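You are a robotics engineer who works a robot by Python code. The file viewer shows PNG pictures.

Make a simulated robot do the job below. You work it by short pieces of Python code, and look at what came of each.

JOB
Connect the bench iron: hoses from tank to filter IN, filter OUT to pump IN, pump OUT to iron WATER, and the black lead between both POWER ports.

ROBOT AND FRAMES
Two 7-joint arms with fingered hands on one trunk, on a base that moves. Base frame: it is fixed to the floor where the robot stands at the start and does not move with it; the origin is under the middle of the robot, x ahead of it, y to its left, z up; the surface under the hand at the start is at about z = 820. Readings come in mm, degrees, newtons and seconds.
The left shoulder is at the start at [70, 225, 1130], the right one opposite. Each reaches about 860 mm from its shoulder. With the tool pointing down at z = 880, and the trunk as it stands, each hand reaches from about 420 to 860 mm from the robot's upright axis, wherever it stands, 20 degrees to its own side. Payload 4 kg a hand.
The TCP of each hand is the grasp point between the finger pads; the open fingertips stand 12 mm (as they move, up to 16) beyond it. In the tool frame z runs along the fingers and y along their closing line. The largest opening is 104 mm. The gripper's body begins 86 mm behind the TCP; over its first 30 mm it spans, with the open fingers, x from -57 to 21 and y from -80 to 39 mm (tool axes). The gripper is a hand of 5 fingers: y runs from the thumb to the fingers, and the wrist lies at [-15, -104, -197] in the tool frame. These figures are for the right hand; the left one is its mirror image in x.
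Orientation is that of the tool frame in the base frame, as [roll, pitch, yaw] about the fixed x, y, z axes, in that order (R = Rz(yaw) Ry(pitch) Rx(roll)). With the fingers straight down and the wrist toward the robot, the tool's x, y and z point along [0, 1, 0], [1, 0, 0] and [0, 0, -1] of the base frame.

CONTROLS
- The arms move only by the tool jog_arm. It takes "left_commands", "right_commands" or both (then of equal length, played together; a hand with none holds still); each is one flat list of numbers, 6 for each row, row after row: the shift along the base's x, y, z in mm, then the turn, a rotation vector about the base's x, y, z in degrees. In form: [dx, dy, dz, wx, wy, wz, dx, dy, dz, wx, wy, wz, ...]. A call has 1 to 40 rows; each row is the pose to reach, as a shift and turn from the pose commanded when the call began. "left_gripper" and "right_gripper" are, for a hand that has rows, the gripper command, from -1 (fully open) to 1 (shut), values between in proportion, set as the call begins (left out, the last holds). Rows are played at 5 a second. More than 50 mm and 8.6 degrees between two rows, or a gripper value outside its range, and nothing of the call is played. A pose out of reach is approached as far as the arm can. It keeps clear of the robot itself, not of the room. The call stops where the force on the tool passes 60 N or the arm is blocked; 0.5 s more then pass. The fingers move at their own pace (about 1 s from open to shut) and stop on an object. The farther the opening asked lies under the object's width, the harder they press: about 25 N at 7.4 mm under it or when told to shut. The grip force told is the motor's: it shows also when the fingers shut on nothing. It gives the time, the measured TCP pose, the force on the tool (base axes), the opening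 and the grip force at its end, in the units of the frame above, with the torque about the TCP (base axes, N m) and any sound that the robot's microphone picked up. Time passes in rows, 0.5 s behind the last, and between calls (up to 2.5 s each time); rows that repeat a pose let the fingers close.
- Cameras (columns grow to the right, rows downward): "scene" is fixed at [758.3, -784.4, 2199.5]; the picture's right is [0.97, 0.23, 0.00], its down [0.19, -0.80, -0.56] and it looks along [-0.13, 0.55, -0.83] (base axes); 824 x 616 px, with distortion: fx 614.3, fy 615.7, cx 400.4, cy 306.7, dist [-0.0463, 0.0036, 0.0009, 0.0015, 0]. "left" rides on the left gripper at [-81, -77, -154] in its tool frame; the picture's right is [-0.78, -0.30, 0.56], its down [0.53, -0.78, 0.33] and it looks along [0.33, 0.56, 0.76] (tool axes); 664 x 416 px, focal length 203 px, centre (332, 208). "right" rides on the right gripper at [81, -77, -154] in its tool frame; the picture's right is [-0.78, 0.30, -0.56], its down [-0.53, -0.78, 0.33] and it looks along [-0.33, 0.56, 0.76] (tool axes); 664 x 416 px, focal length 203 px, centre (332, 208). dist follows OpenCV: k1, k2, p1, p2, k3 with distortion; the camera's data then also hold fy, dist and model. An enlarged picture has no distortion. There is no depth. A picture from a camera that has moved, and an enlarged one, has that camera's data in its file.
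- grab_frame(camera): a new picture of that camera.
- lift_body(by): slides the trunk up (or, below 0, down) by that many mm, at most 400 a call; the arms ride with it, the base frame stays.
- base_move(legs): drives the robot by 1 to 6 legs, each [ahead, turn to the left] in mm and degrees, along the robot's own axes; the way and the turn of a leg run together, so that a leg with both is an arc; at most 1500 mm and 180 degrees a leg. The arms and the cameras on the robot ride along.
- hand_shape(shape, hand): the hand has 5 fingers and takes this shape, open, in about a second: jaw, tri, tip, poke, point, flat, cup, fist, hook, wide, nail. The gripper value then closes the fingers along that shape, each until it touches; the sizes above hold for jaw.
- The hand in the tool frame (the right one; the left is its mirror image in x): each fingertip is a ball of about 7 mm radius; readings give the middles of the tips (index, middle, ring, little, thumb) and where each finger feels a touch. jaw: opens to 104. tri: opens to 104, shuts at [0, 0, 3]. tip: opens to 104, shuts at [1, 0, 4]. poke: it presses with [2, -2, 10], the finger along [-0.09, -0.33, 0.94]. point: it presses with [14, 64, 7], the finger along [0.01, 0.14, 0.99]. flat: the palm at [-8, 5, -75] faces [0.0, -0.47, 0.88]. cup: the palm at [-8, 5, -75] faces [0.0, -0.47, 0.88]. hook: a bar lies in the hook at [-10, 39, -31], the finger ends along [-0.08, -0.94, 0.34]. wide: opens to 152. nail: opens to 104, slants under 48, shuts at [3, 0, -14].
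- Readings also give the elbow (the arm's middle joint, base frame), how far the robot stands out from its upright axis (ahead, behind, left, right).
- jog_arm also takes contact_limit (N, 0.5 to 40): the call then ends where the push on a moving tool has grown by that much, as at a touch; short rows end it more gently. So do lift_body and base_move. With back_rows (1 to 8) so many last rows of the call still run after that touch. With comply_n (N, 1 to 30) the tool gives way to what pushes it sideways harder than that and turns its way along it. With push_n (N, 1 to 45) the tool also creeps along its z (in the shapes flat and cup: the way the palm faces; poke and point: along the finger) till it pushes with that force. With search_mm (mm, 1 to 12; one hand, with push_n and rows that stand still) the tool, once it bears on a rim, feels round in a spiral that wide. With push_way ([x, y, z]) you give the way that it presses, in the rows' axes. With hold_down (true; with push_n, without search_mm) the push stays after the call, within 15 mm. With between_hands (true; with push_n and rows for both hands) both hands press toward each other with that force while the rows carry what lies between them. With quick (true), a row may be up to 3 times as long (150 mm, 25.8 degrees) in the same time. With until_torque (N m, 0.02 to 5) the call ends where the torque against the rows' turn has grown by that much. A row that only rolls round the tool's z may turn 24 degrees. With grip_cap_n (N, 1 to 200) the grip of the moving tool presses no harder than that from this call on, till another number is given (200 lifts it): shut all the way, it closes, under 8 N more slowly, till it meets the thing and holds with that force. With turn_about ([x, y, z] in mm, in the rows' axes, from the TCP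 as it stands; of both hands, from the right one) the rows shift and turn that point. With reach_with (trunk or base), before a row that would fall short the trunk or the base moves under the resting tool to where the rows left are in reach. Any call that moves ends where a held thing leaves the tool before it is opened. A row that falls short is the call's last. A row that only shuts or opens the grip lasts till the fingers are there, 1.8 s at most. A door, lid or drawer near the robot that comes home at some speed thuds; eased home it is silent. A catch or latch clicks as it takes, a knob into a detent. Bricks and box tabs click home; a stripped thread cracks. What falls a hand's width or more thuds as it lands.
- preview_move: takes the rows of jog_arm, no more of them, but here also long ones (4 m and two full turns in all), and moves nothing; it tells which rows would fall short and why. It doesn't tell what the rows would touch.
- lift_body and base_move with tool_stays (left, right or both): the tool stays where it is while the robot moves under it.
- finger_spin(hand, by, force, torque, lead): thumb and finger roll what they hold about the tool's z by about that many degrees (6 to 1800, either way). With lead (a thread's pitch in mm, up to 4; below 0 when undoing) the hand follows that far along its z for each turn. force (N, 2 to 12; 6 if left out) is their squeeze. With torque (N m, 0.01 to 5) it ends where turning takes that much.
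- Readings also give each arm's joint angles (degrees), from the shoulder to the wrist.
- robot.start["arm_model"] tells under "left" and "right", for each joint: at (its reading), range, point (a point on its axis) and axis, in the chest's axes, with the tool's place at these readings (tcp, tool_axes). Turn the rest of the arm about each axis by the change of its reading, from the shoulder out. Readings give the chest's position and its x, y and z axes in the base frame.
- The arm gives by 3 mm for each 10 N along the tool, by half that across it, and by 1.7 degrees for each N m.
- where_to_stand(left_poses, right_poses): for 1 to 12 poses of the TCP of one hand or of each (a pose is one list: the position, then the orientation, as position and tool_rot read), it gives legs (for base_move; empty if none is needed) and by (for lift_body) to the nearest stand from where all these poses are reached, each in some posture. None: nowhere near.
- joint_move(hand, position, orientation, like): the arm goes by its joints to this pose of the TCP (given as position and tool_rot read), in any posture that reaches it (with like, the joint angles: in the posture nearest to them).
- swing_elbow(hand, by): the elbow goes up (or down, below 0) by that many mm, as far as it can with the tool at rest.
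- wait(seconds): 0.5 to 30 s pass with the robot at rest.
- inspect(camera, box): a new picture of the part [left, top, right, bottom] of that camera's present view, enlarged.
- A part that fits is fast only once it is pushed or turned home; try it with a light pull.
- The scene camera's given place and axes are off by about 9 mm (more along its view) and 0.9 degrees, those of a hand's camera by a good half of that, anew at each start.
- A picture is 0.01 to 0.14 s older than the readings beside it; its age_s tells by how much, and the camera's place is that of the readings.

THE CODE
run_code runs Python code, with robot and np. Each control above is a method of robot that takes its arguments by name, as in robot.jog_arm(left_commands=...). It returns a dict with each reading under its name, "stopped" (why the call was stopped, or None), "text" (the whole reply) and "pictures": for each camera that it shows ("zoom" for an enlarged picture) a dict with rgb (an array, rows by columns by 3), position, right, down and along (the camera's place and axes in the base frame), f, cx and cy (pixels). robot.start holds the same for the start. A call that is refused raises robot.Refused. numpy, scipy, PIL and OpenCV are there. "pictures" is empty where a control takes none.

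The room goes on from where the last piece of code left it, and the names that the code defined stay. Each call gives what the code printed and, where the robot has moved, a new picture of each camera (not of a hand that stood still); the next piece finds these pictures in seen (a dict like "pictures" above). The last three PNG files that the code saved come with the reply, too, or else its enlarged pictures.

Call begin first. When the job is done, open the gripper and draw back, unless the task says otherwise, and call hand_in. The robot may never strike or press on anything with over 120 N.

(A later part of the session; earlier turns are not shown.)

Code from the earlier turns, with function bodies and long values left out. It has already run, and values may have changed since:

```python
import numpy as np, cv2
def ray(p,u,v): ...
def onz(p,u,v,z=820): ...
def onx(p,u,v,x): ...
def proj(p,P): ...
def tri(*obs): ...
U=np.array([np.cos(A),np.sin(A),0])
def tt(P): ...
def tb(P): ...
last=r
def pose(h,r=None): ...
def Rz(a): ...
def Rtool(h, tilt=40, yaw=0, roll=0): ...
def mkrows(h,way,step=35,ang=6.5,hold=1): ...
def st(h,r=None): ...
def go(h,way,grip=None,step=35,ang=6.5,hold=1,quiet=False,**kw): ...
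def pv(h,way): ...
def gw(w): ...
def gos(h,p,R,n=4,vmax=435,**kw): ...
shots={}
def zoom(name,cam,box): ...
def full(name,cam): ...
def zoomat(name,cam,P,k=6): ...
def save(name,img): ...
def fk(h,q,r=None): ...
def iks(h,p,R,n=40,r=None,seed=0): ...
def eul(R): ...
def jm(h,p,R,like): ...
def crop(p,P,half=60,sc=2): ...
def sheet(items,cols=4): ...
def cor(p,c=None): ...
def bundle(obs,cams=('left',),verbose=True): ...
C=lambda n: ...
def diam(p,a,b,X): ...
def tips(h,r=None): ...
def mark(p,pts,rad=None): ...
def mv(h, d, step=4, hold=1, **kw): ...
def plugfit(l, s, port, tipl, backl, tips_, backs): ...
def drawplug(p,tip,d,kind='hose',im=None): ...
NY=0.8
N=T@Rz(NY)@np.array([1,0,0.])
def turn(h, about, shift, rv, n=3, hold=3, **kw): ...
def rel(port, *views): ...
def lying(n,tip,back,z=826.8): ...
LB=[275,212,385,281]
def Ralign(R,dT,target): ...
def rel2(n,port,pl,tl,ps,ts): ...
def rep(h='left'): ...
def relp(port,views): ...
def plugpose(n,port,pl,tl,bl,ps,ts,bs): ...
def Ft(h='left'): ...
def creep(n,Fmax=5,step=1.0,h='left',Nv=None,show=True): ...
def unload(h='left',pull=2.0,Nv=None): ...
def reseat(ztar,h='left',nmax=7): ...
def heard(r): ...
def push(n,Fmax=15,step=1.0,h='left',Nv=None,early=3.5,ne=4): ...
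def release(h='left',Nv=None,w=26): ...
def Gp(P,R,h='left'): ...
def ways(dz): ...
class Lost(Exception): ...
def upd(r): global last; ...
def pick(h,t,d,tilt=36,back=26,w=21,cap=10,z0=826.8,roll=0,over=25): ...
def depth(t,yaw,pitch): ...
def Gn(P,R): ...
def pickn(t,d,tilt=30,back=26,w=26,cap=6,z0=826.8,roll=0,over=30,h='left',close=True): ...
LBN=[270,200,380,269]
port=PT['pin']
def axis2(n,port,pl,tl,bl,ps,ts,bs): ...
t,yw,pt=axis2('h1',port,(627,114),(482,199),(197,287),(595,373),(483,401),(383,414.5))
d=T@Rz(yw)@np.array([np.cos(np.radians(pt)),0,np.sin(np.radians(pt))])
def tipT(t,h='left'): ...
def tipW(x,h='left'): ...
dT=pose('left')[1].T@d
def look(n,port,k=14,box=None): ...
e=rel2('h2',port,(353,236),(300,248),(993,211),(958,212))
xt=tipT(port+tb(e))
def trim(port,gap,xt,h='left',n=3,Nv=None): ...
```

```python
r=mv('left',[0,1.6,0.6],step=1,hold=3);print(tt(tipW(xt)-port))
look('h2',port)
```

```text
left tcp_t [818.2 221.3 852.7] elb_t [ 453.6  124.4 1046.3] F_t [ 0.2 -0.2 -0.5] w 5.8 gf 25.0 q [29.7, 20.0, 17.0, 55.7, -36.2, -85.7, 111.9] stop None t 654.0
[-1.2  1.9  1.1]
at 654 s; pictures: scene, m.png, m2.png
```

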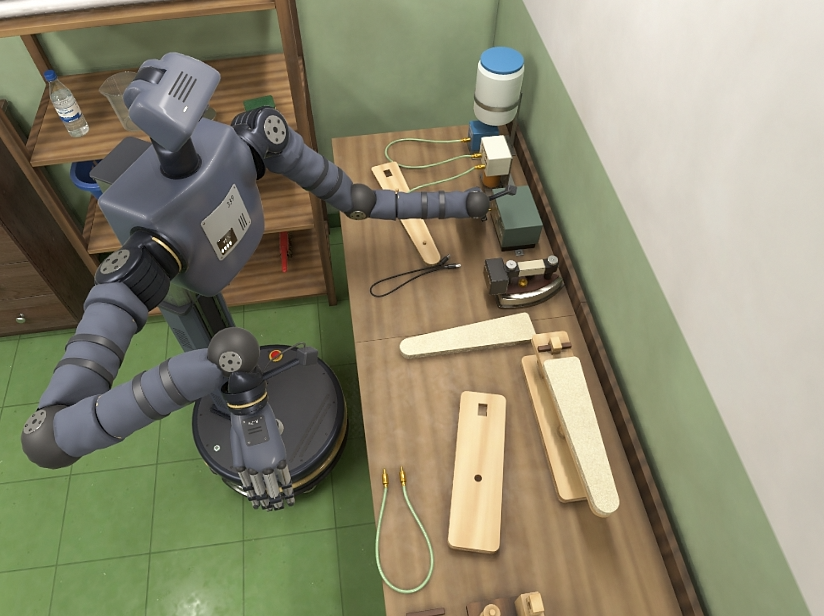

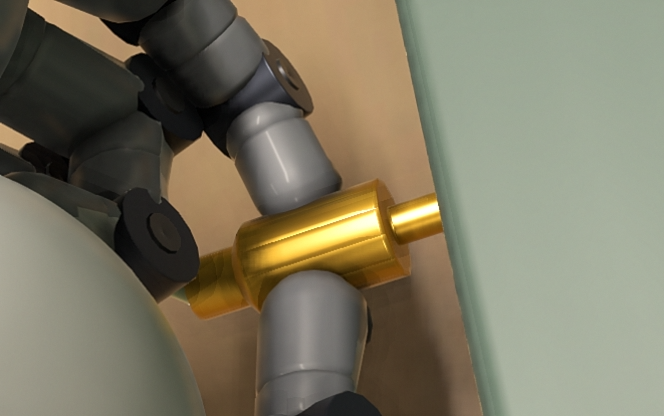

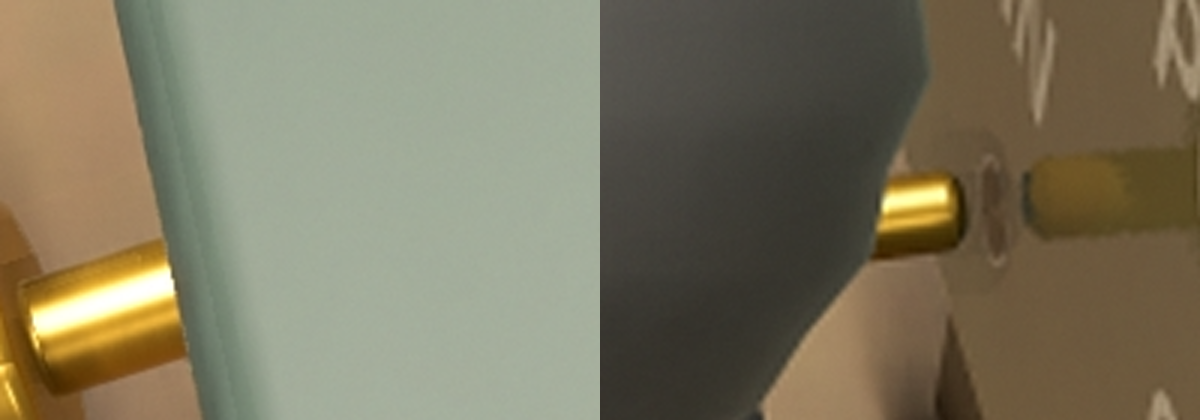

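```python
r=mv('left',[0,-0.3,-0.2],step=1,hold=2,quiet=True)
LB0=LB;LB=LBN
ok=push(28,ne=7);print(ok)
```

```text
0 [-0.1  0.3 -1. ] F [-0.3  0.3 -0.1] w 5.8 gf 25.2  
1 [ 1.9 -0.2 -1.1] F [ 0.4 -0.2 -0.2] w 5.8 gf 25.5  
2 [ 2.1 -1.2 -0.9] F [-1.9  0.3 -0.6] w 5.4 gf 24.8  
3 [ 3.7 -1.1 -1.5] F [-2.  -1.5 -0.8] w 4.9 gf 25.0  
4 [ 3.4 -1.2 -0.4] F [-0.7 -0.8 -0.1] w 4.7 gf 24.9  
5 [ 4.9 -1.2  0.4] F [-0.7  0.4 -0.1] w 4.7 gf 25.0  
6 [ 6.6 -0.9 -0.3] F [-1.6  0.1 -0.4] w 4.7 gf 25.1  
7 [ 6.9 -0.8 -0.3] F [-2.6  0.3 -0.4] w 4.7 gf 25.0  
8 [ 7.6 -0.8 -0.5] F [-3.1 -0.5 -0.7] w 4.7 gf 25.2  
9 [ 8.2 -0.8 -0.8] F [-3.9  0.1 -0.3] w 4.7 gf 25.4  
10 [10.4 -0.7 -0.1] F [-3.4 -1.2 -0.2] w 5.1 gf 25.2  
11 [10.8 -1.  -0.4] F [-4.5 -0.4 -0.9] w 5.5 gf 25.1  
12 [10.4 -1.  -0.7] F [-5.7 -0.4 -0.9] w 5.5 gf 25.3  
13 [11.1 -1.1 -1.5] F [-6.6 -1.  -0.2] w 5.5 gf 25.2  
14 [11.4 -1.  -1.5] F [-7.8 -0.7 -0.2] w 5.5 gf 25.5  
15 [11.6 -0.1 -0.7] F [-9.4 -0.6  0.3] w 5.5 gf 25.2  
16 [11.8 -0.3 -0.8] F [-9.1  0.5  0.1] w 5.5 gf 25.0  
17 [13.  -0.6 -1.6] F [-10.7  -0.5   1.2] w 5.6 gf 24.9  
18 [13.1 -0.9 -1.4] F [-11.   -0.1  -0.5] w 5.6 gf 25.1  
19 [16.6 -0.4 -0.9] F [-9.8 -0.3 -0.6] w 5.6 gf 24.8  ['heard: snap']
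20 [17.  -0.4 -1. ] F [-9.6 -1.4  0.2] w 5.6 gf 25.4  
21 [16.7 -1.7  0.3] F [-8.5 -1.2 -0.9] w 5.6 gf 25.3  
22 [17.1 -1.8  0.5] F [-11.2   0.1  -0.8] w 5.6 gf 25.2  
True
at 675 s; pictures: scene, left, m0.png
```

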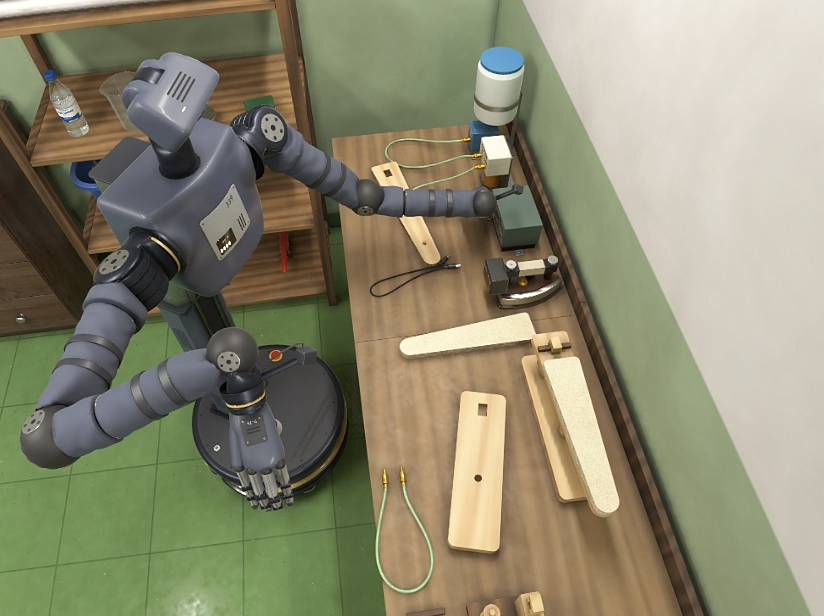

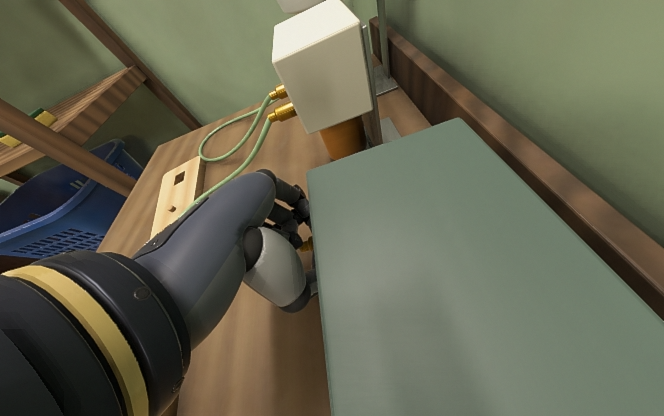

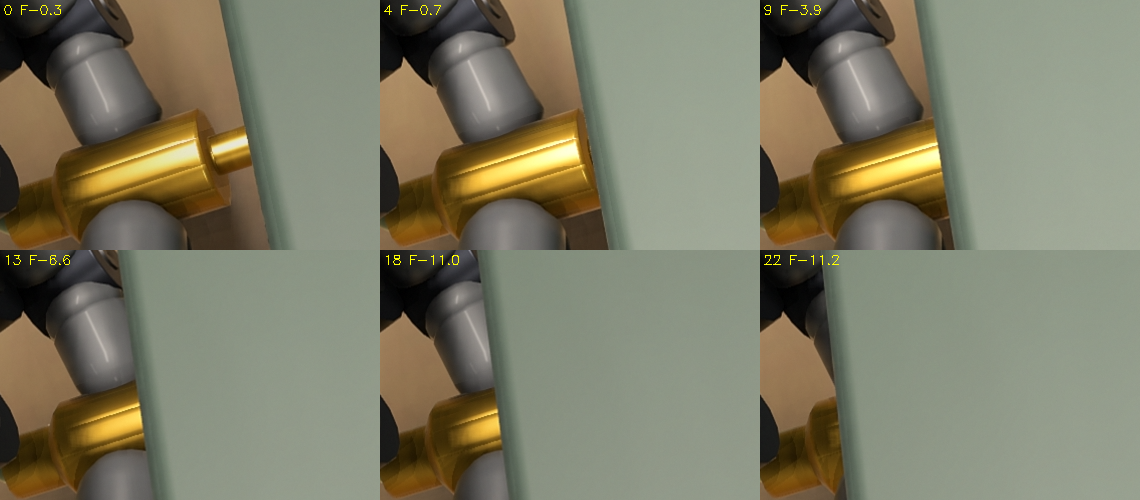

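```python
release(w=27)
R=Rtool('left',25,-25)
r=go('left',[(tb([760,215,930]),None),(tb([700,180,1000]),R)],step=20)
p=zoomat('a','scene',port-U*25,k=14);save('m',p['rgb'])
p=zoomat('b','left',port-U*25,k=4);save('m2',p['rgb'])
```

```text
[-0.5  0.1  0.2] [-6.1  0.4 -1.2] 
[-1.4  0.9 -0.4] [-3.5  0.1 -0.3] 
[-1.7  0.9 -0.5] [-1.1 -0.3 -0.1] 
[-0.9  1.4 -1.3] [ 0.9  0.1 -0.8] 
[-1.3  1.5 -1.4] [ 3.3 -1.7 -0.4] 
left tcp_t [813.7 220.7 891.2] elb_t [ 446.   133.1 1043.8] F_t [-1.1  0.3  0.4] w 27.0 gf 0.1 q [28.5, 20.9, 16.3, 64.2, -34.5, -92.2, 107.6] stop None t 684.8
left tcp_t [ 698.6  178.7 1001.4] elb_t [321.5 205.  995.4] F_t [0.6 1.  0.7] w 27.0 gf 0.0 q [0.1, 19.2, 25.0, 121.9, -12.4, -97.5, 78.2] stop None t 687.4
at 687 s; pictures: scene, left, m.png, m2.png
```

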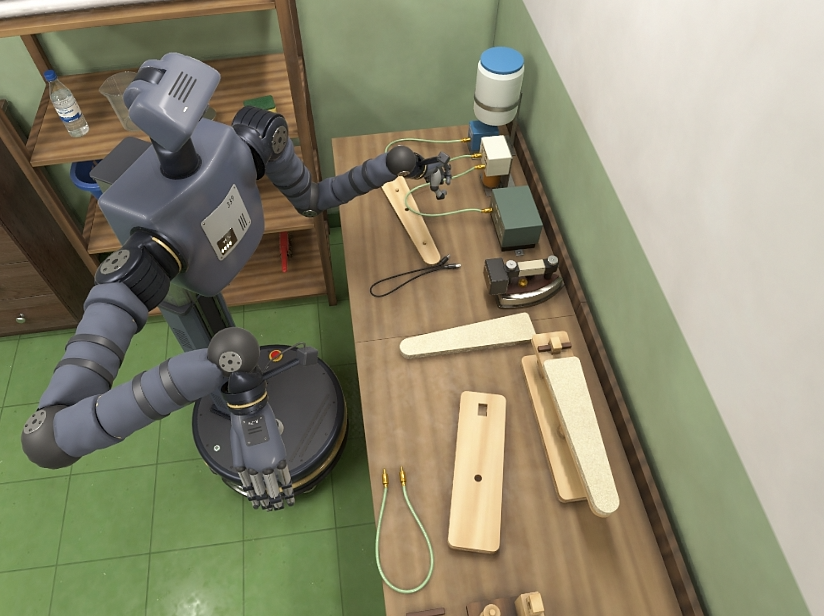

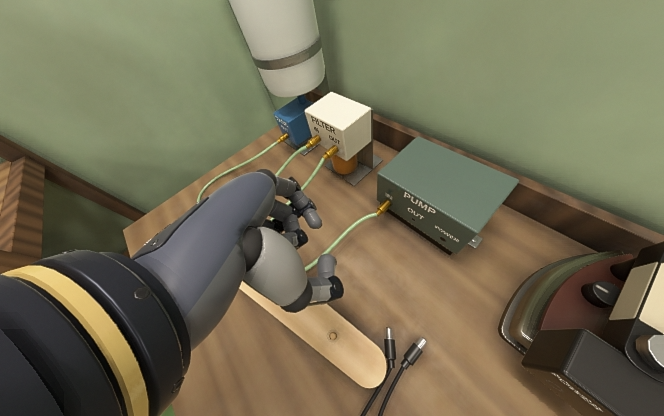

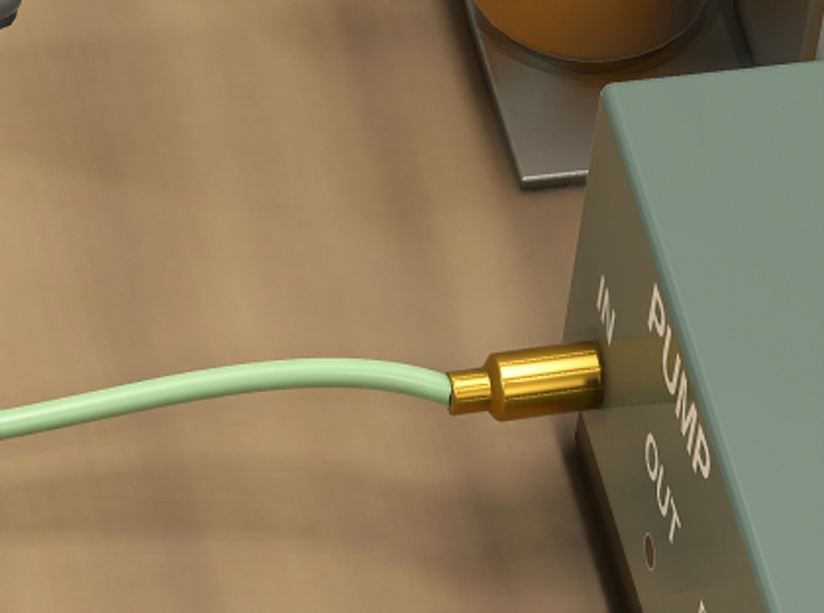

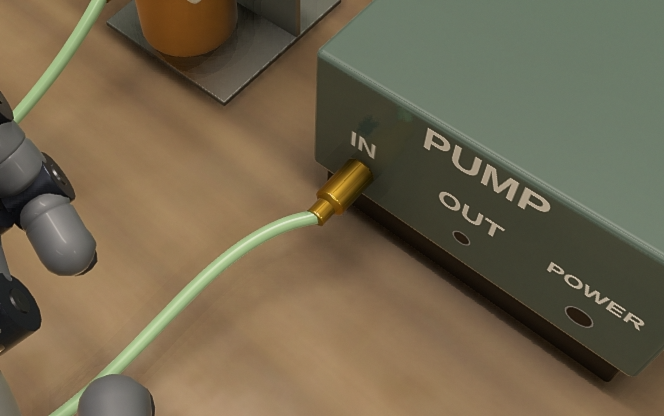

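```python
p=zoomat('a','scene',tb([465,-580,827]),k=7);save('m',p['rgb'])
r=upd(robot.hand_shape(shape='nail',hand='right'));st('right')
r=mv('right',[0,0,0],grip=gw(22),hold=5,quiet=True);print(r['right_fingertips'])
print(tt(pose('right')[1]))
```

```text
right tcp_t [ 270.  -640.1 1250.2] elb_t [ -51.2 -590.4 1347.7] F_t [ 0.2 -0.2  0.2] w 99.0 gf 0.0 q [111.0, 71.4, -87.5, 114.2, -113.0, 107.1, -96.4] stop None t 688.3
[[3.5, 17.8, -13.3], [-9.1, -4.5, -47.0], [-24.7, -7.8, -54.7], [-37.2, -8.0, -62.6], [2.2, -18.7, -15.1]]
[[ 1.   0.1  0. ]
 [ 0.1 -1.   0. ]
 [ 0.   0.  -1. ]]
at 691 s; pictures: scene, right, m.png
```

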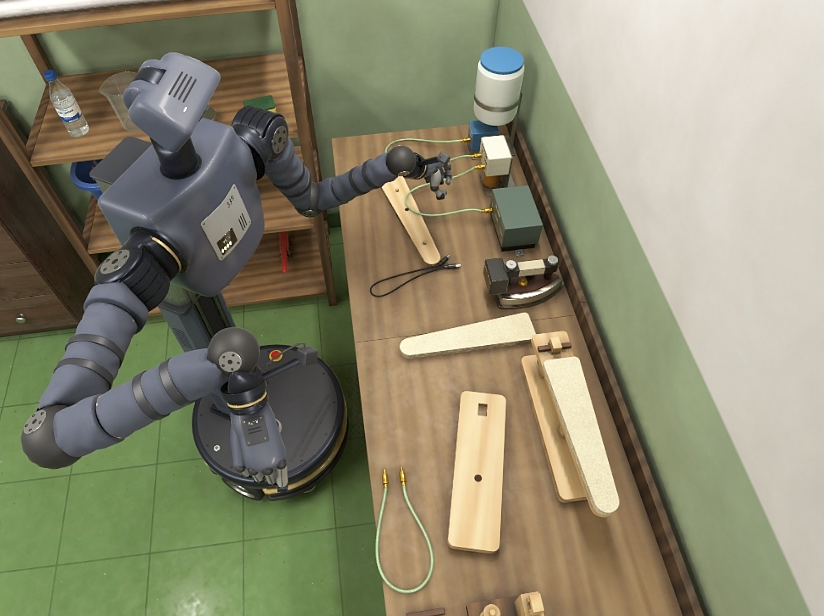

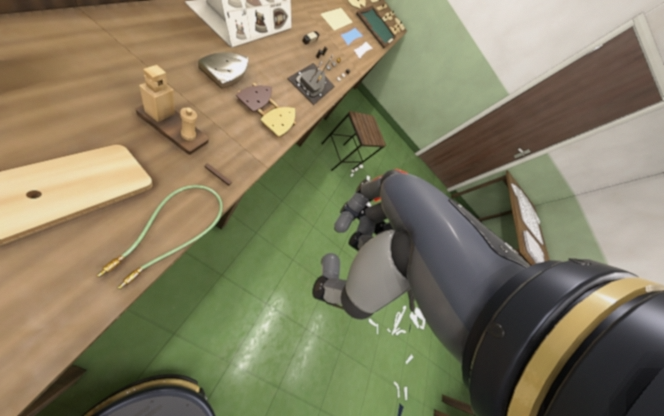

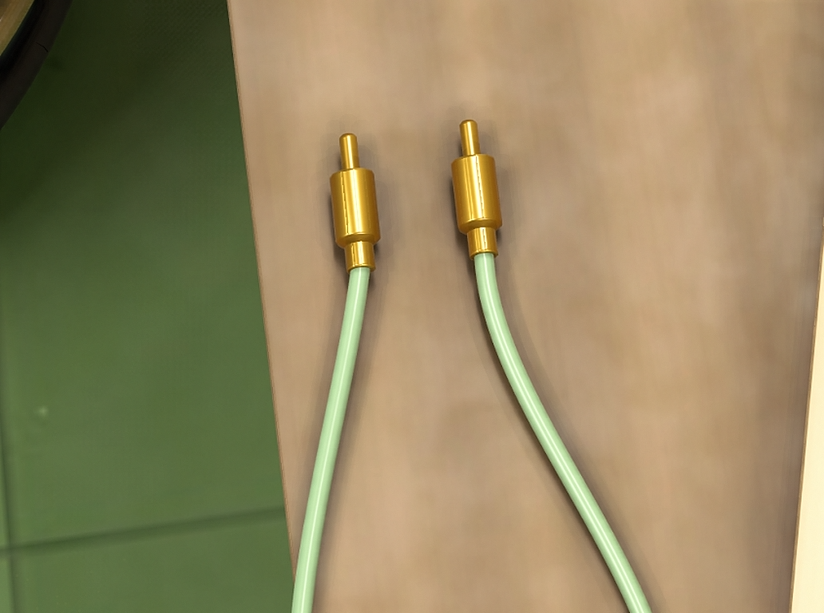

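```python
t,d,yaw=lying('a',(347,136),(360,268))
H=[tt(onz(C('a'),*q,823.5)) for q in [(355,290),(343,350),(333,410),(322,470),(310,540)]];print(H)
print('edge',[tt(onz(C('a'),*q,819.5)) for q in [(253,250),(273,400),(291,560)]])
p=zoomat('b','scene',tb([620,-60,827]),k=4);save('m',p['rgb'])
OFF={'left':np.array([-2.5,-0.3,-14.5]),'right':np.array([2.7,-0.4,-14.3])}
def Gn(P,R,h='left'): return tb(P)-R@OFF[h]
dd=H[3]-H[1];yh=np.degrees(np.arctan2(-dd[1],-dd[0]));print(yh)
R=Rtool('right',0,yh)
way=[(Gn([380,-620,1050],R,'right'),R),(Gn([H[2][0],H[2][1],880],R,'right'),R)]
pv('right',way)
```

```text
tip [ 441.4 -508.7  826.8] len 44.71164173293672 yaw 89.0406358383709
[array([ 438.2, -559.4,  823.5]), array([ 432.2, -578.3,  823.5]), array([ 426.8, -597.1,  823.5]), array([ 421.2, -615.5,  823.5]), array([ 415.1, -636.7,  823.5])]
edge [array([ 406.4, -540.5,  819.5]), array([ 407.9, -590.2,  819.5]), array([ 408.5, -641. ,  819.5])]
73.6392206371767
every row is in reach
right fingertips at the last pose, as now bent (base frame): [[632.0, -401.0, 880.0], [611.0, -415.0, 913.0], [610.0, -431.0, 921.0], [610.0, -443.0, 928.0], [595.0, -405.0, 881.0]]
at 691 s; pictures: scene, m.png
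```

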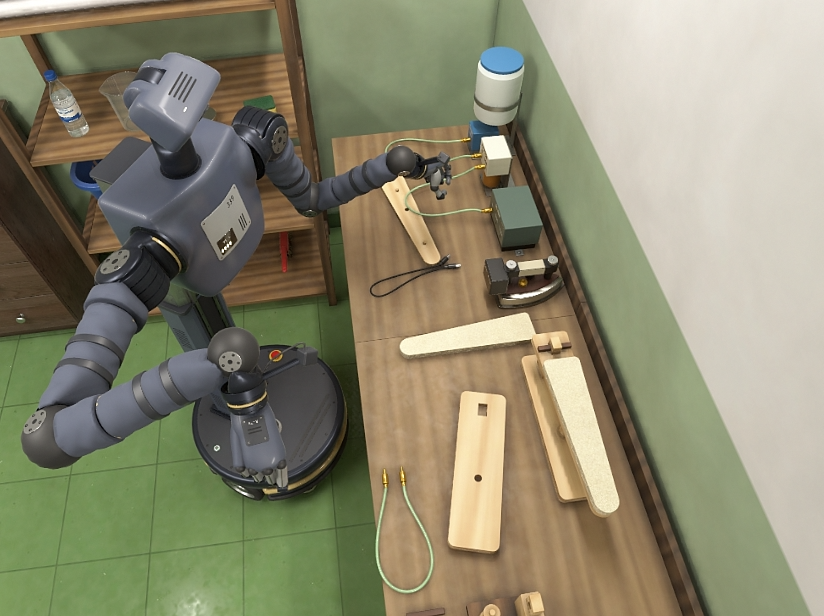

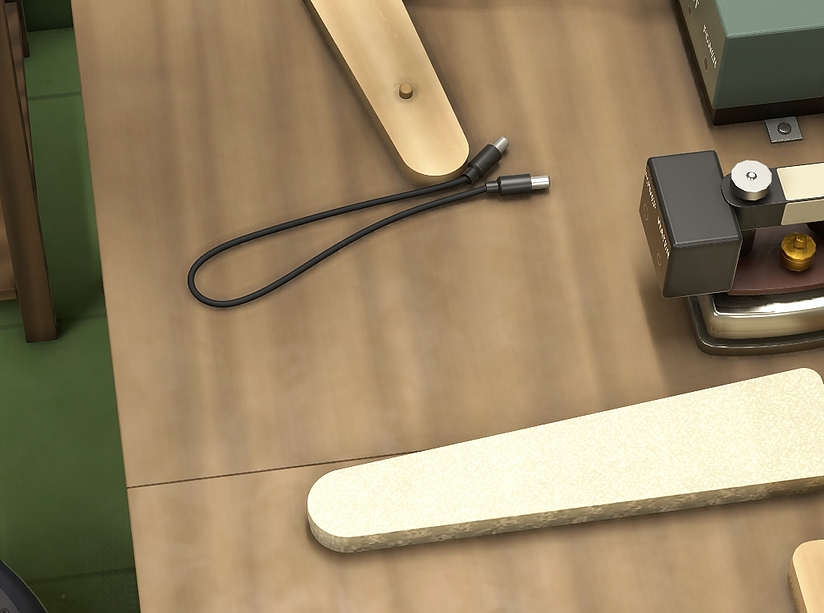

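```python
for q in [(225,303),(300,268),(400,215),(310,495),(420,450),(600,410),(690,335),(662,295)]: print(q,tt(onz(C('b'),*q,825)))
Hp=(H[2]+H[1])/2*0.5+H[2]*0.5
r=go('right',way[:1],step=35,ang=6.5)
r=go('right',[(Gn([Hp[0],Hp[1],850],R,'right'),R)],step=20,hold=3)
RBN=[284,200,394,269]
p=zoom('f2','right',[260,180,410,274]);save('m2',mark(p,[tb(Hp)]))
p=zoomat('a2','scene',tb(Hp),k=8);save('m',p['rgb'])
```

```text
(225, 303) [483.  -20.7 825. ]
(300, 268) [538.2   2.3 825. ]
(400, 215) [614.3  39.4 825. ]
(310, 495) [ 521.6 -181.8  825. ]
(420, 450) [ 598.4 -156.8  825. ]
(600, 410) [ 722.8 -141.2  825. ]
(690, 335) [795.7 -89.  825. ]
(662, 295) [783.7 -53.4 825. ]
right tcp_t [ 380.7 -623.4 1035.4] elb_t [ -31.1 -595.4 1295.6] F_t [-1.7  0.2  0.1] w 22.6 gf 0.1 q [85.3, 69.0, -97.5, 101.8, -110.3, 44.0, -153.6] stop None t 693.7
right tcp_t [ 427.6 -594.9  835.9] elb_t [  63.9 -582.4 1203.2] F_t [-0.1  0.5 -0.1] w 22.6 gf 0.0 q [65.6, 49.5, -102.3, 79.9, -131.4, 25.3, -136.1] stop None t 696.6
at 697 s; pictures: scene, right, m2.png, m.png
```

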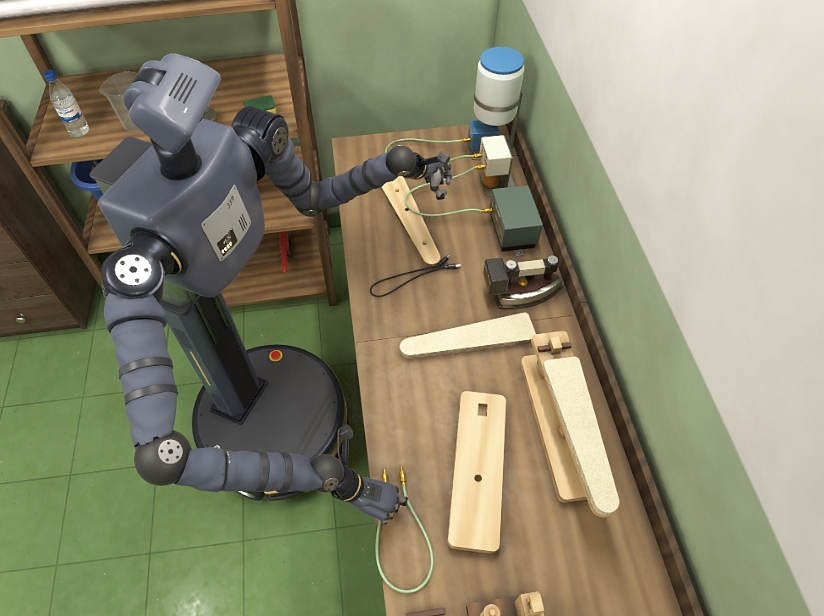

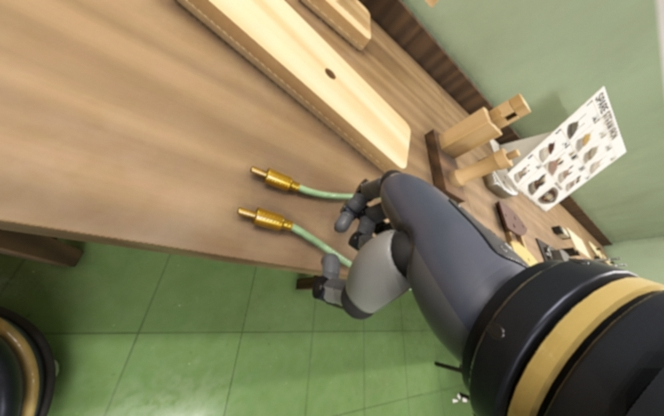

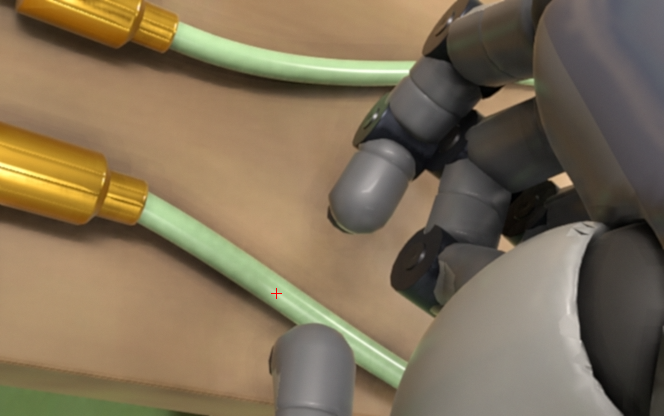

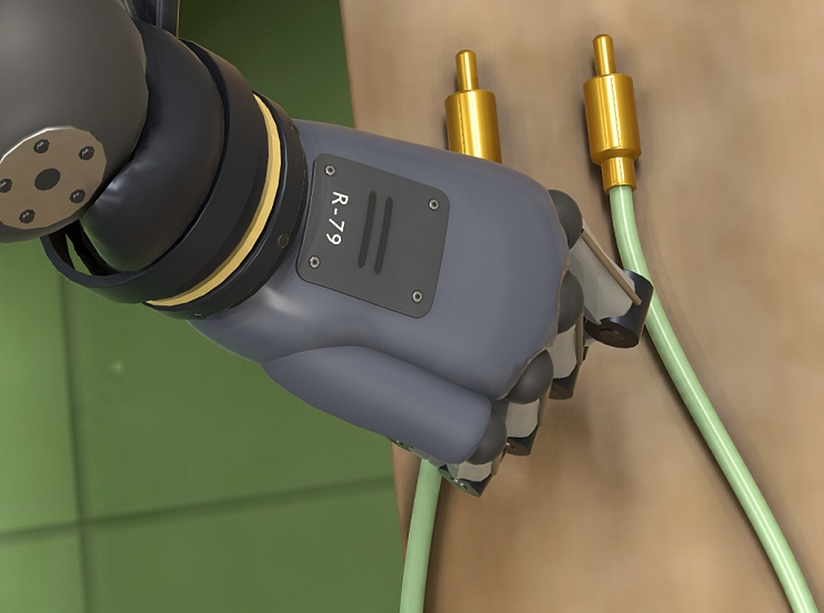

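```python
h='right'
r=mv(h,[0,0,-13],step=5,hold=2)
r=mv(h,[0,0,-14],step=1,contact_limit=2);rep(h)
r=mv(h,[0,0,0],hold=10,grip=1,grip_cap_n=4,push_n=2,push_way=[0,0,-1]);rep(h)
p=zoom('f2',h,RBN);save('m2',p['rgb'])
r=mv(h,[0,0,0],hold=4,grip=1,grip_cap_n=6,quiet=True)
r=mv(h,[3,0,20],step=3,hold=2);rep(h)
p=zoom('f3',h,RBN);save('m0',p['rgb'])
```

```text
right tcp_t [ 426.  -594.3  823.8] elb_t [  64.3 -581.9 1195.7] F_t [-0.1 -0.1  0.2] w 22.6 gf 0.1 q [64.2, 48.6, -102.0, 78.3, -132.4, 24.2, -135.6] stop None t 697.7
right tcp_t [ 427.5 -594.6  812.7] elb_t [  71.1 -577.6 1191.7] F_t [-0.1  0.1  1.3] w 22.0 gf 0.1 q [63.1, 47.5, -102.0, 76.2, -132.9, 22.9, -135.5] stop stopped in row 13 (right hand): the force on the tool changed by as much as was asked; the commanded pose now lies on the row's line, as far along as the tool got t 700.8
   tips [1.9, 17.9, -13.6] [2.2, -18.7, -15.1] touch [(0, [6.8, 13.2, -7.4])] z [np.float64(826.2), np.float64(827.9)]
right tcp_t [ 426.4 -595.2  814.3] elb_t [  65.9 -577.  1187.7] F_t [ 0.4 -0.4  2.2] w 0.7 gf 4.1 q [63.0, 47.5, -101.9, 76.4, -133.0, 23.0, -135.3] stop None t 704.0
   tips [4.0, 5.3, -12.5] [3.0, -10.9, -15.2] touch [(0, [6.8, 10.5, -6.6])] z [np.float64(826.8), np.float64(829.6)]
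right tcp_t [ 429.1 -594.9  834.3] elb_t [  65.9 -580.4 1201. ] F_t [ 0.3  0.  -0.6] w 0.4 gf 6.2 q [65.4, 48.9, -102.0, 79.1, -131.3, 25.2, -136.3] stop None t 707.0
   tips [4.0, 5.3, -12.5] [3.0, -10.9, -15.2] touch [] z [np.float64(846.8), np.float64(849.6)]
at 707 s; pictures: scene, right, m2.png, m0.png
```

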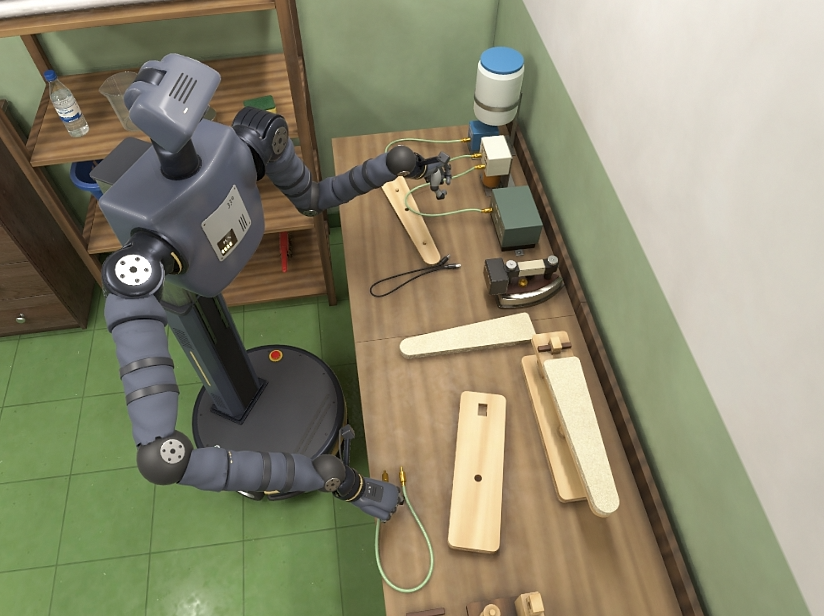

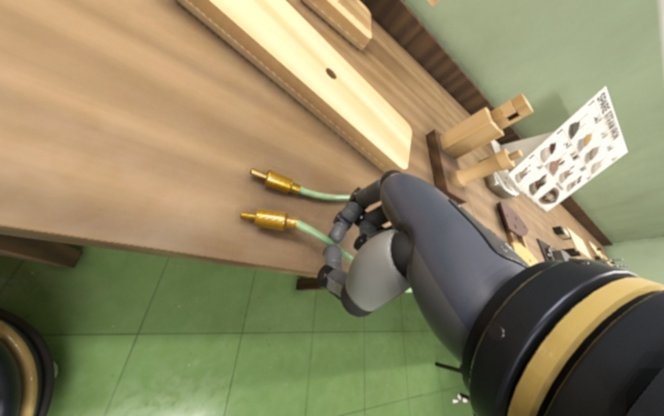

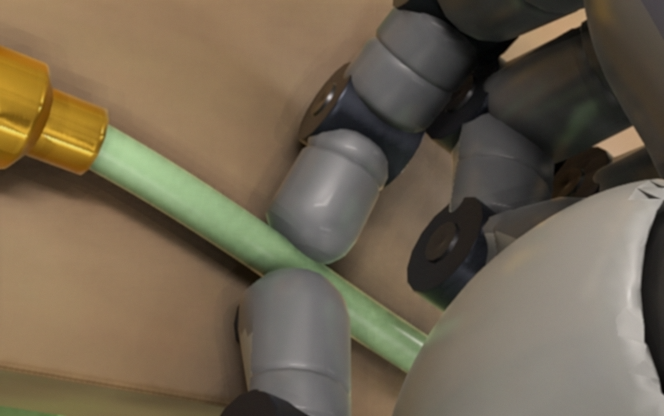

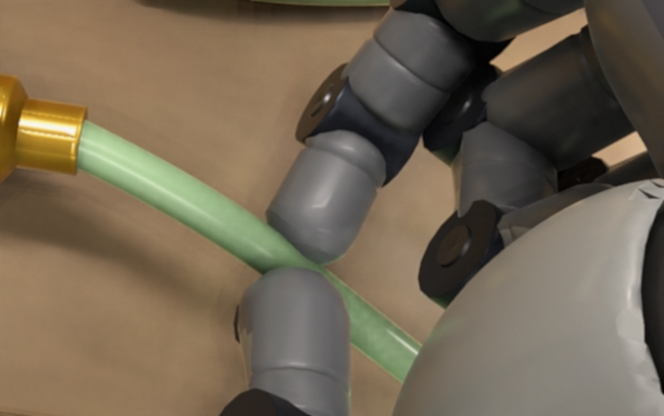

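```python
R=Rtool('left',15,-70)
r=go('left',[(tb([640,290,1010]),R)],step=30)
R=Rtool('right',0,yh);R2=Rtool('right',0,60)
way=[(Gn([445,-590,915],R,h),R),(Gn([462,-450,920],R,h),R)]
r=go(h,way,step=8,hold=2);rep(h)
way=[(Gn([470,-200,920],R,h),R)]
r=go(h,way,step=10,hold=2);rep(h)
p=zoom('f3',h,RBN);save('m0',p['rgb'])
```

```text
left tcp_t [ 641.5  291.4 1009.1] elb_t [ 245.7  331.7 1052.8] F_t [0.2 1.5 0.6] w 26.7 gf 0.1 q [-26.6, 31.3, 57.2, 119.3, 42.4, -81.0, 30.0] stop None t 709.2
right tcp_t [ 462.7 -452.9  905. ] elb_t [  97.5 -573.6 1204.8] F_t [ 0.1 -0.2 -0.4] w 0.3 gf 5.6 q [67.5, 43.7, -96.4, 101.8, -145.6, 50.9, -115.6] stop None t 715.1
   tips [4.0, 5.3, -12.5] [3.0, -10.9, -15.2] touch [] z [np.float64(917.5), np.float64(920.3)]
right tcp_t [ 467.7 -202.9  905.1] elb_t [ 227.1 -462.8 1140.5] F_t [-0.   0.3 -0.4] w 0.3 gf 5.8 q [60.7, 12.6, -98.6, 107.0, -159.3, 82.1, -92.7] stop None t 721.0
   tips [4.0, 5.3, -12.5] [3.0, -10.9, -15.2] touch [] z [np.float64(917.6), np.float64(920.2)]
at 721 s; pictures: scene, right, left, m0.png
```

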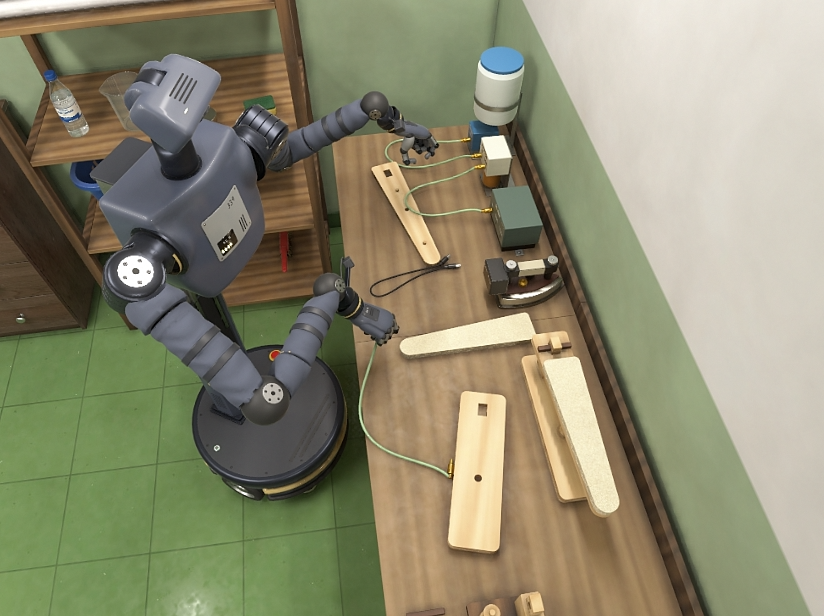

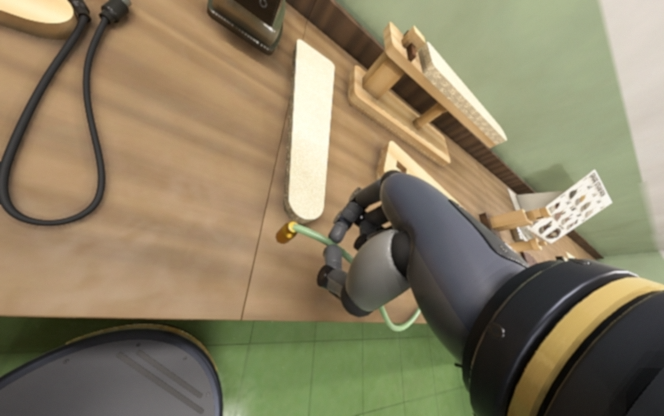

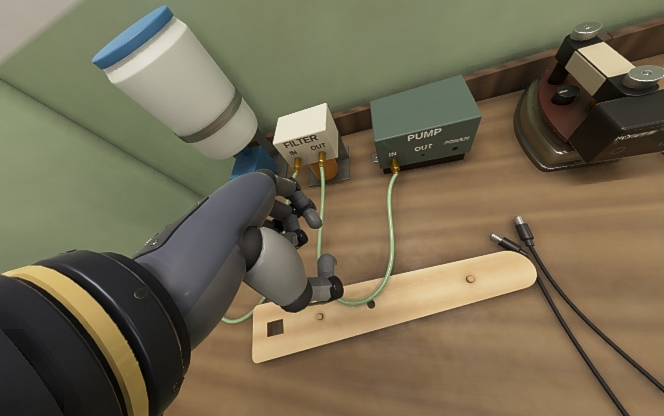

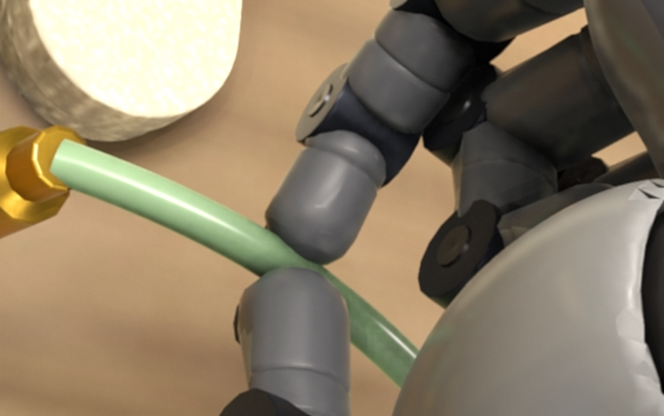

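```python
for P,yw_,tl in [([640,-70,827],0,17),([640,-70,827],25,17),([640,-70,827],-30,17),([743,-74,899],5,17),([743,-74,899],5,30),([820,167,865],5,17)]:
    R=Rtool('left',tl,yw_);print(P,yw_,tl,[np.round(q) for q in iks('left',Gn(P,R),R,n=10)])
for P,yw_ in [([600,-80,900],30),([620,-60,900],10)]:
    R=Rtool('right',0,yw_);print(P,yw_,[np.round(q) for q in iks('right',Gn(P,R,'right'),R,n=10)])
```

```text
[640, -70, 827] 0 17 [array([  18.,   -9.,   -2.,   75.,  -47., -102.,  126.]), array([  20.,    4.,  -20.,   75.,  -27., -110.,  137.]), array([ 18., -12.,   3.,  75., 128.,  99., -57.]), array([  72.,   24., -120.,   75.,   68.,  -89., -169.]), array([  70.,   25., -117.,   75., -115.,   91.,   10.])]
[640, -70, 827] 25 17 [array([  29.,  -15.,   13.,   60.,  -54., -107.,  144.]), array([ 30., -17.,  17.,  60., 122., 105., -37.]), array([  69.,   20., -114.,   60., -100.,   94.,   19.])]
[640, -70, 827] -30 17 [array([  8.,   2., -12.,  90., -37., -90., 106.]), array([  27.,   31.,  -55.,   90.,    3., -101.,  141.]), array([  7.,  -5.,  -4.,  90., 137.,  86., -80.]), array([  69.,   33., -118.,   90., -137.,   86.,   -4.]), array([  84.,   21., -144.,   90.,   58.,  -71., -172.])]
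[743, -74, 899] 5 17 [array([  39.,   -8.,   11.,   58.,  -53., -101.,  122.]), array([  53.,   22.,  -61.,   58.,   26., -110.,  158.]), array([ 40., -13.,  19.,  58., 118.,  97., -61.]), array([  77.,   23., -114.,   58., -109.,   92.,   -6.])]
[743, -74, 899] 5 30 [array([ 32.,  -7.,   2.,  65., -54., -97., 132.]), array([  34.,    6.,  -20.,   65.,  -30., -107.,  142.]), array([ 32., -10.,   7.,  65., 121.,  94., -50.]), array([  78.,   23., -120.,   65.,   65.,  -91., -170.]), array([  77.,   23., -117.,   65., -117.,   92.,    9.])]
[820, 167, 865] 5 17 [array([ 47.,  -2.,  62.,  56., -79., -65.,  96.]), array([ 39.,  43., -43.,  56.,  19., -91., 139.]), array([ 46.,  -1.,  61.,  56., 103.,  66., -84.]), array([ 37.,   7.,  36.,  56., -55., -79., 102.]), array([  67.,   49., -104.,   56., -123.,   77.,  -24.])]
[600, -80, 900] 30 []
[620, -60, 900] 10 []
at 721 s; pictures: none, as the robot has not moved
```

```python
R=Rtool('right',0,yh);R2=Rtool('right',10,55)
way=[(Gn([485,-110,925],R,h),R),(Gn([610,-95,920],R2,h),R2)]
way2=[(Gn([604,-95,900],R2,h),R2),(Gn([588,-95,880],R2,h),R2),(Gn([565,-95,855],R2,h),R2)]
pv(h,way+way2)
r=go(h,way,step=8,ang=3,hold=4);rep(h)
p=zoomat('a2','scene',tb([600,-90,870]),k=6);save('m',p['rgb'])
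```

```text
every row is in reach
right fingertips at the last pose, as now bent (base frame): [[569.0, 117.0, 854.0], [556.0, 99.0, 896.0], [550.0, 83.0, 900.0], [545.0, 71.0, 903.0], [552.0, 120.0, 856.0]]
right tcp_t [611.4 -94.  906.2] elb_t [ 296.5 -310.2 1141.9] F_t [ 0.2 -0.1 -0.4] w 0.0 gf 5.0 q [58.7, -17.4, -92.1, 64.1, -158.0, 75.7, -82.3] stop None t 730.1
   tips [4.0, 5.3, -12.5] [3.0, -10.9, -15.2] touch [] z [np.float64(919.2), np.float64(921.7)]
at 730 s; pictures: scene, right, m.png
```

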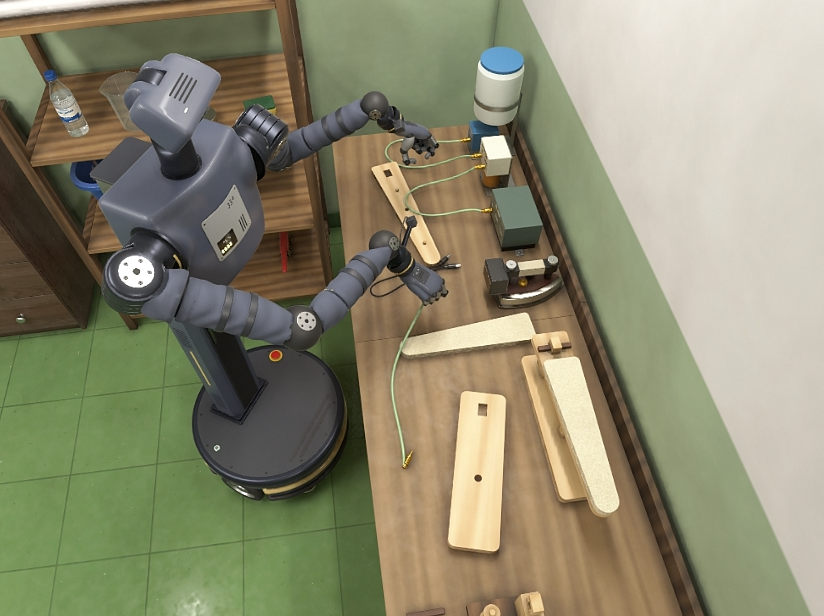

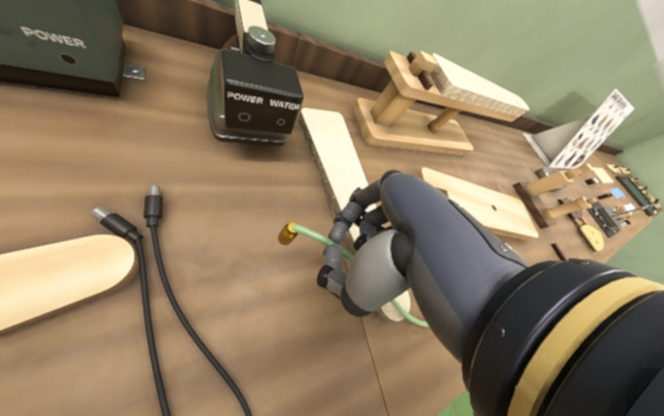

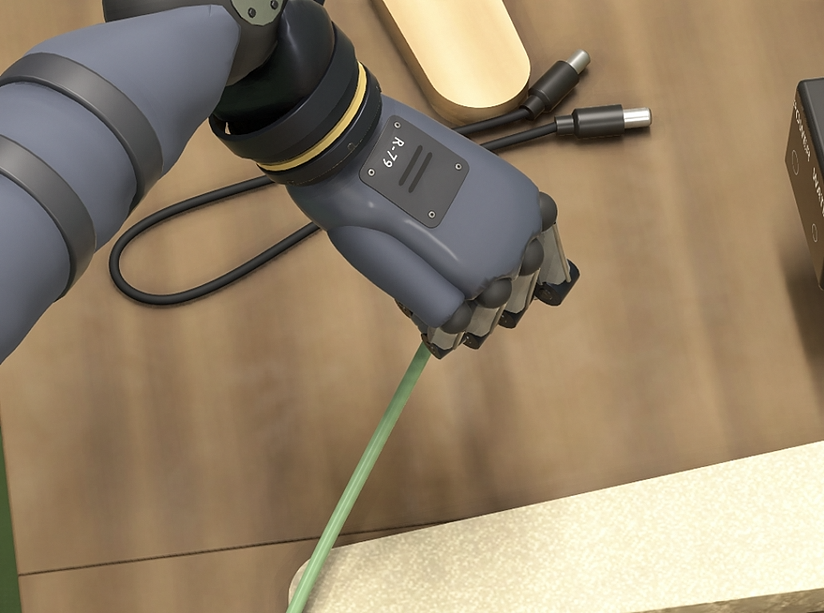

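```python
way2=[(Gn([620,-95,890],R2,h),R2),(Gn([604,-95,875],R2,h),R2),(Gn([585,-95,860],R2,h),R2),(Gn([568,-95,848],R2,h),R2)]
r=go(h,way2,step=3,ang=3,hold=3);rep(h)
p=zoom('f3',h,[244,180,394,274]);save('m0',p['rgb'])
```

```text
right tcp_t [615.9 -95.1 893.7] elb_t [ 302.9 -301.2 1147.1] F_t [0.1 0.6 0.1] w 0.0 gf 5.9 q [60.1, -18.3, -95.8, 61.2, -155.4, 72.7, -80.2] stop None t 733.0
   tips [4.0, 5.3, -12.5] [3.0, -10.9, -15.2] touch [] z [np.float64(906.7), np.float64(909.2)]
at 733 s; pictures: scene, right, m0.png
```

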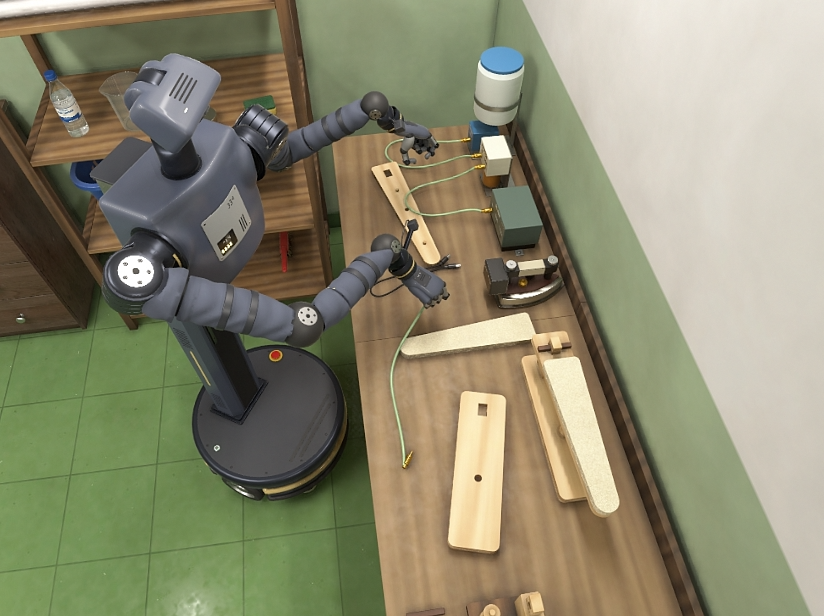

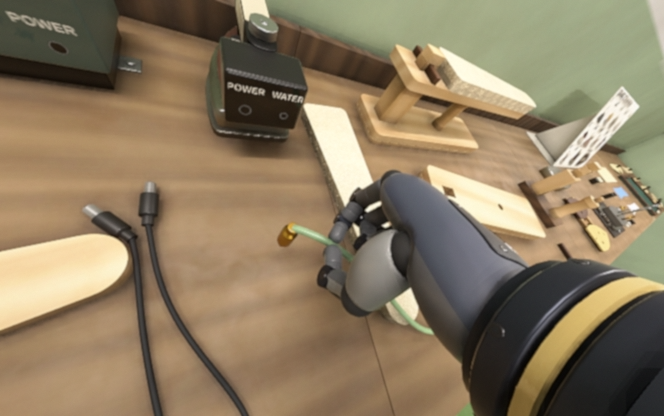

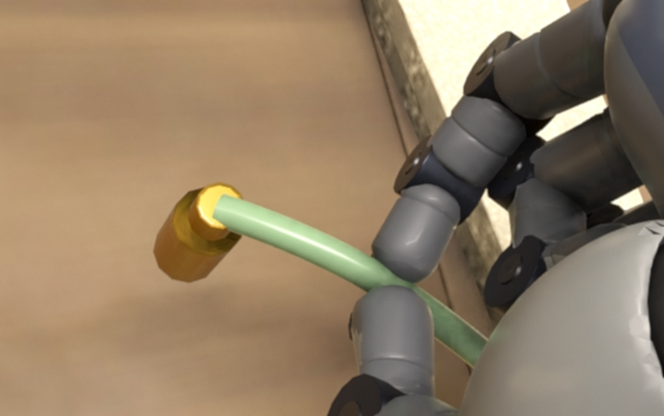

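```python
print([l for l in last['text'].splitlines() if 'reach' in l or 'short' in l])
r=upd(robot.lift_body(by=-22));st(h);rep(h)
way2=[(Gn([598,-95,874],R2,h),R2),(Gn([580,-95,860],R2,h),R2),(Gn([563,-95,848],R2,h),R2)]
pv(h,way2)
r=go(h,way2,step=3,ang=3,hold=3);rep(h)
print([l for l in last['text'].splitlines() if 'reach' in l or 'short' in l])
p=zoom('f3',h,[214,160,394,273]);save('m0',p['rgb'])
```

```text
["right hand out of reach, approached as far as the arm can: row 6 (row 6: the arm would meet the robot's body; short by 5.0 mm and 0.0 degrees)"]
right tcp_t [615.9 -93.5 872. ] elb_t [ 302.9 -300.8 1131.8] F_t [ 0.5  0.  -0.6] w 0.0 gf 5.4 q [60.5, -18.5, -96.7, 60.9, -154.8, 72.2, -79.6] stop None t 736.0
   tips [4.0, 5.3, -12.5] [3.0, -10.9, -15.2] touch [] z [np.float64(885.0), np.float64(887.5)]
every row is in reach
right fingertips at the last pose, as now bent (base frame): [[566.0, 114.0, 847.0], [553.0, 95.0, 889.0], [547.0, 79.0, 893.0], [542.0, 68.0, 896.0], [549.0, 116.0, 849.0]]
right tcp_t [562.  -96.4 833.1] elb_t [ 277.6 -326.9 1089.6] F_t [ 0.1 -0.1 -0.2] w 0.0 gf 6.5 q [54.1, -12.5, -98.7, 71.4, -162.4, 76.1, -74.7] stop None t 741.4
   tips [4.0, 5.3, -12.5] [3.0, -10.9, -15.2] touch [] z [np.float64(846.1), np.float64(848.6)]
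[]
at 741 s; pictures: scene, right, left, m0.png
```

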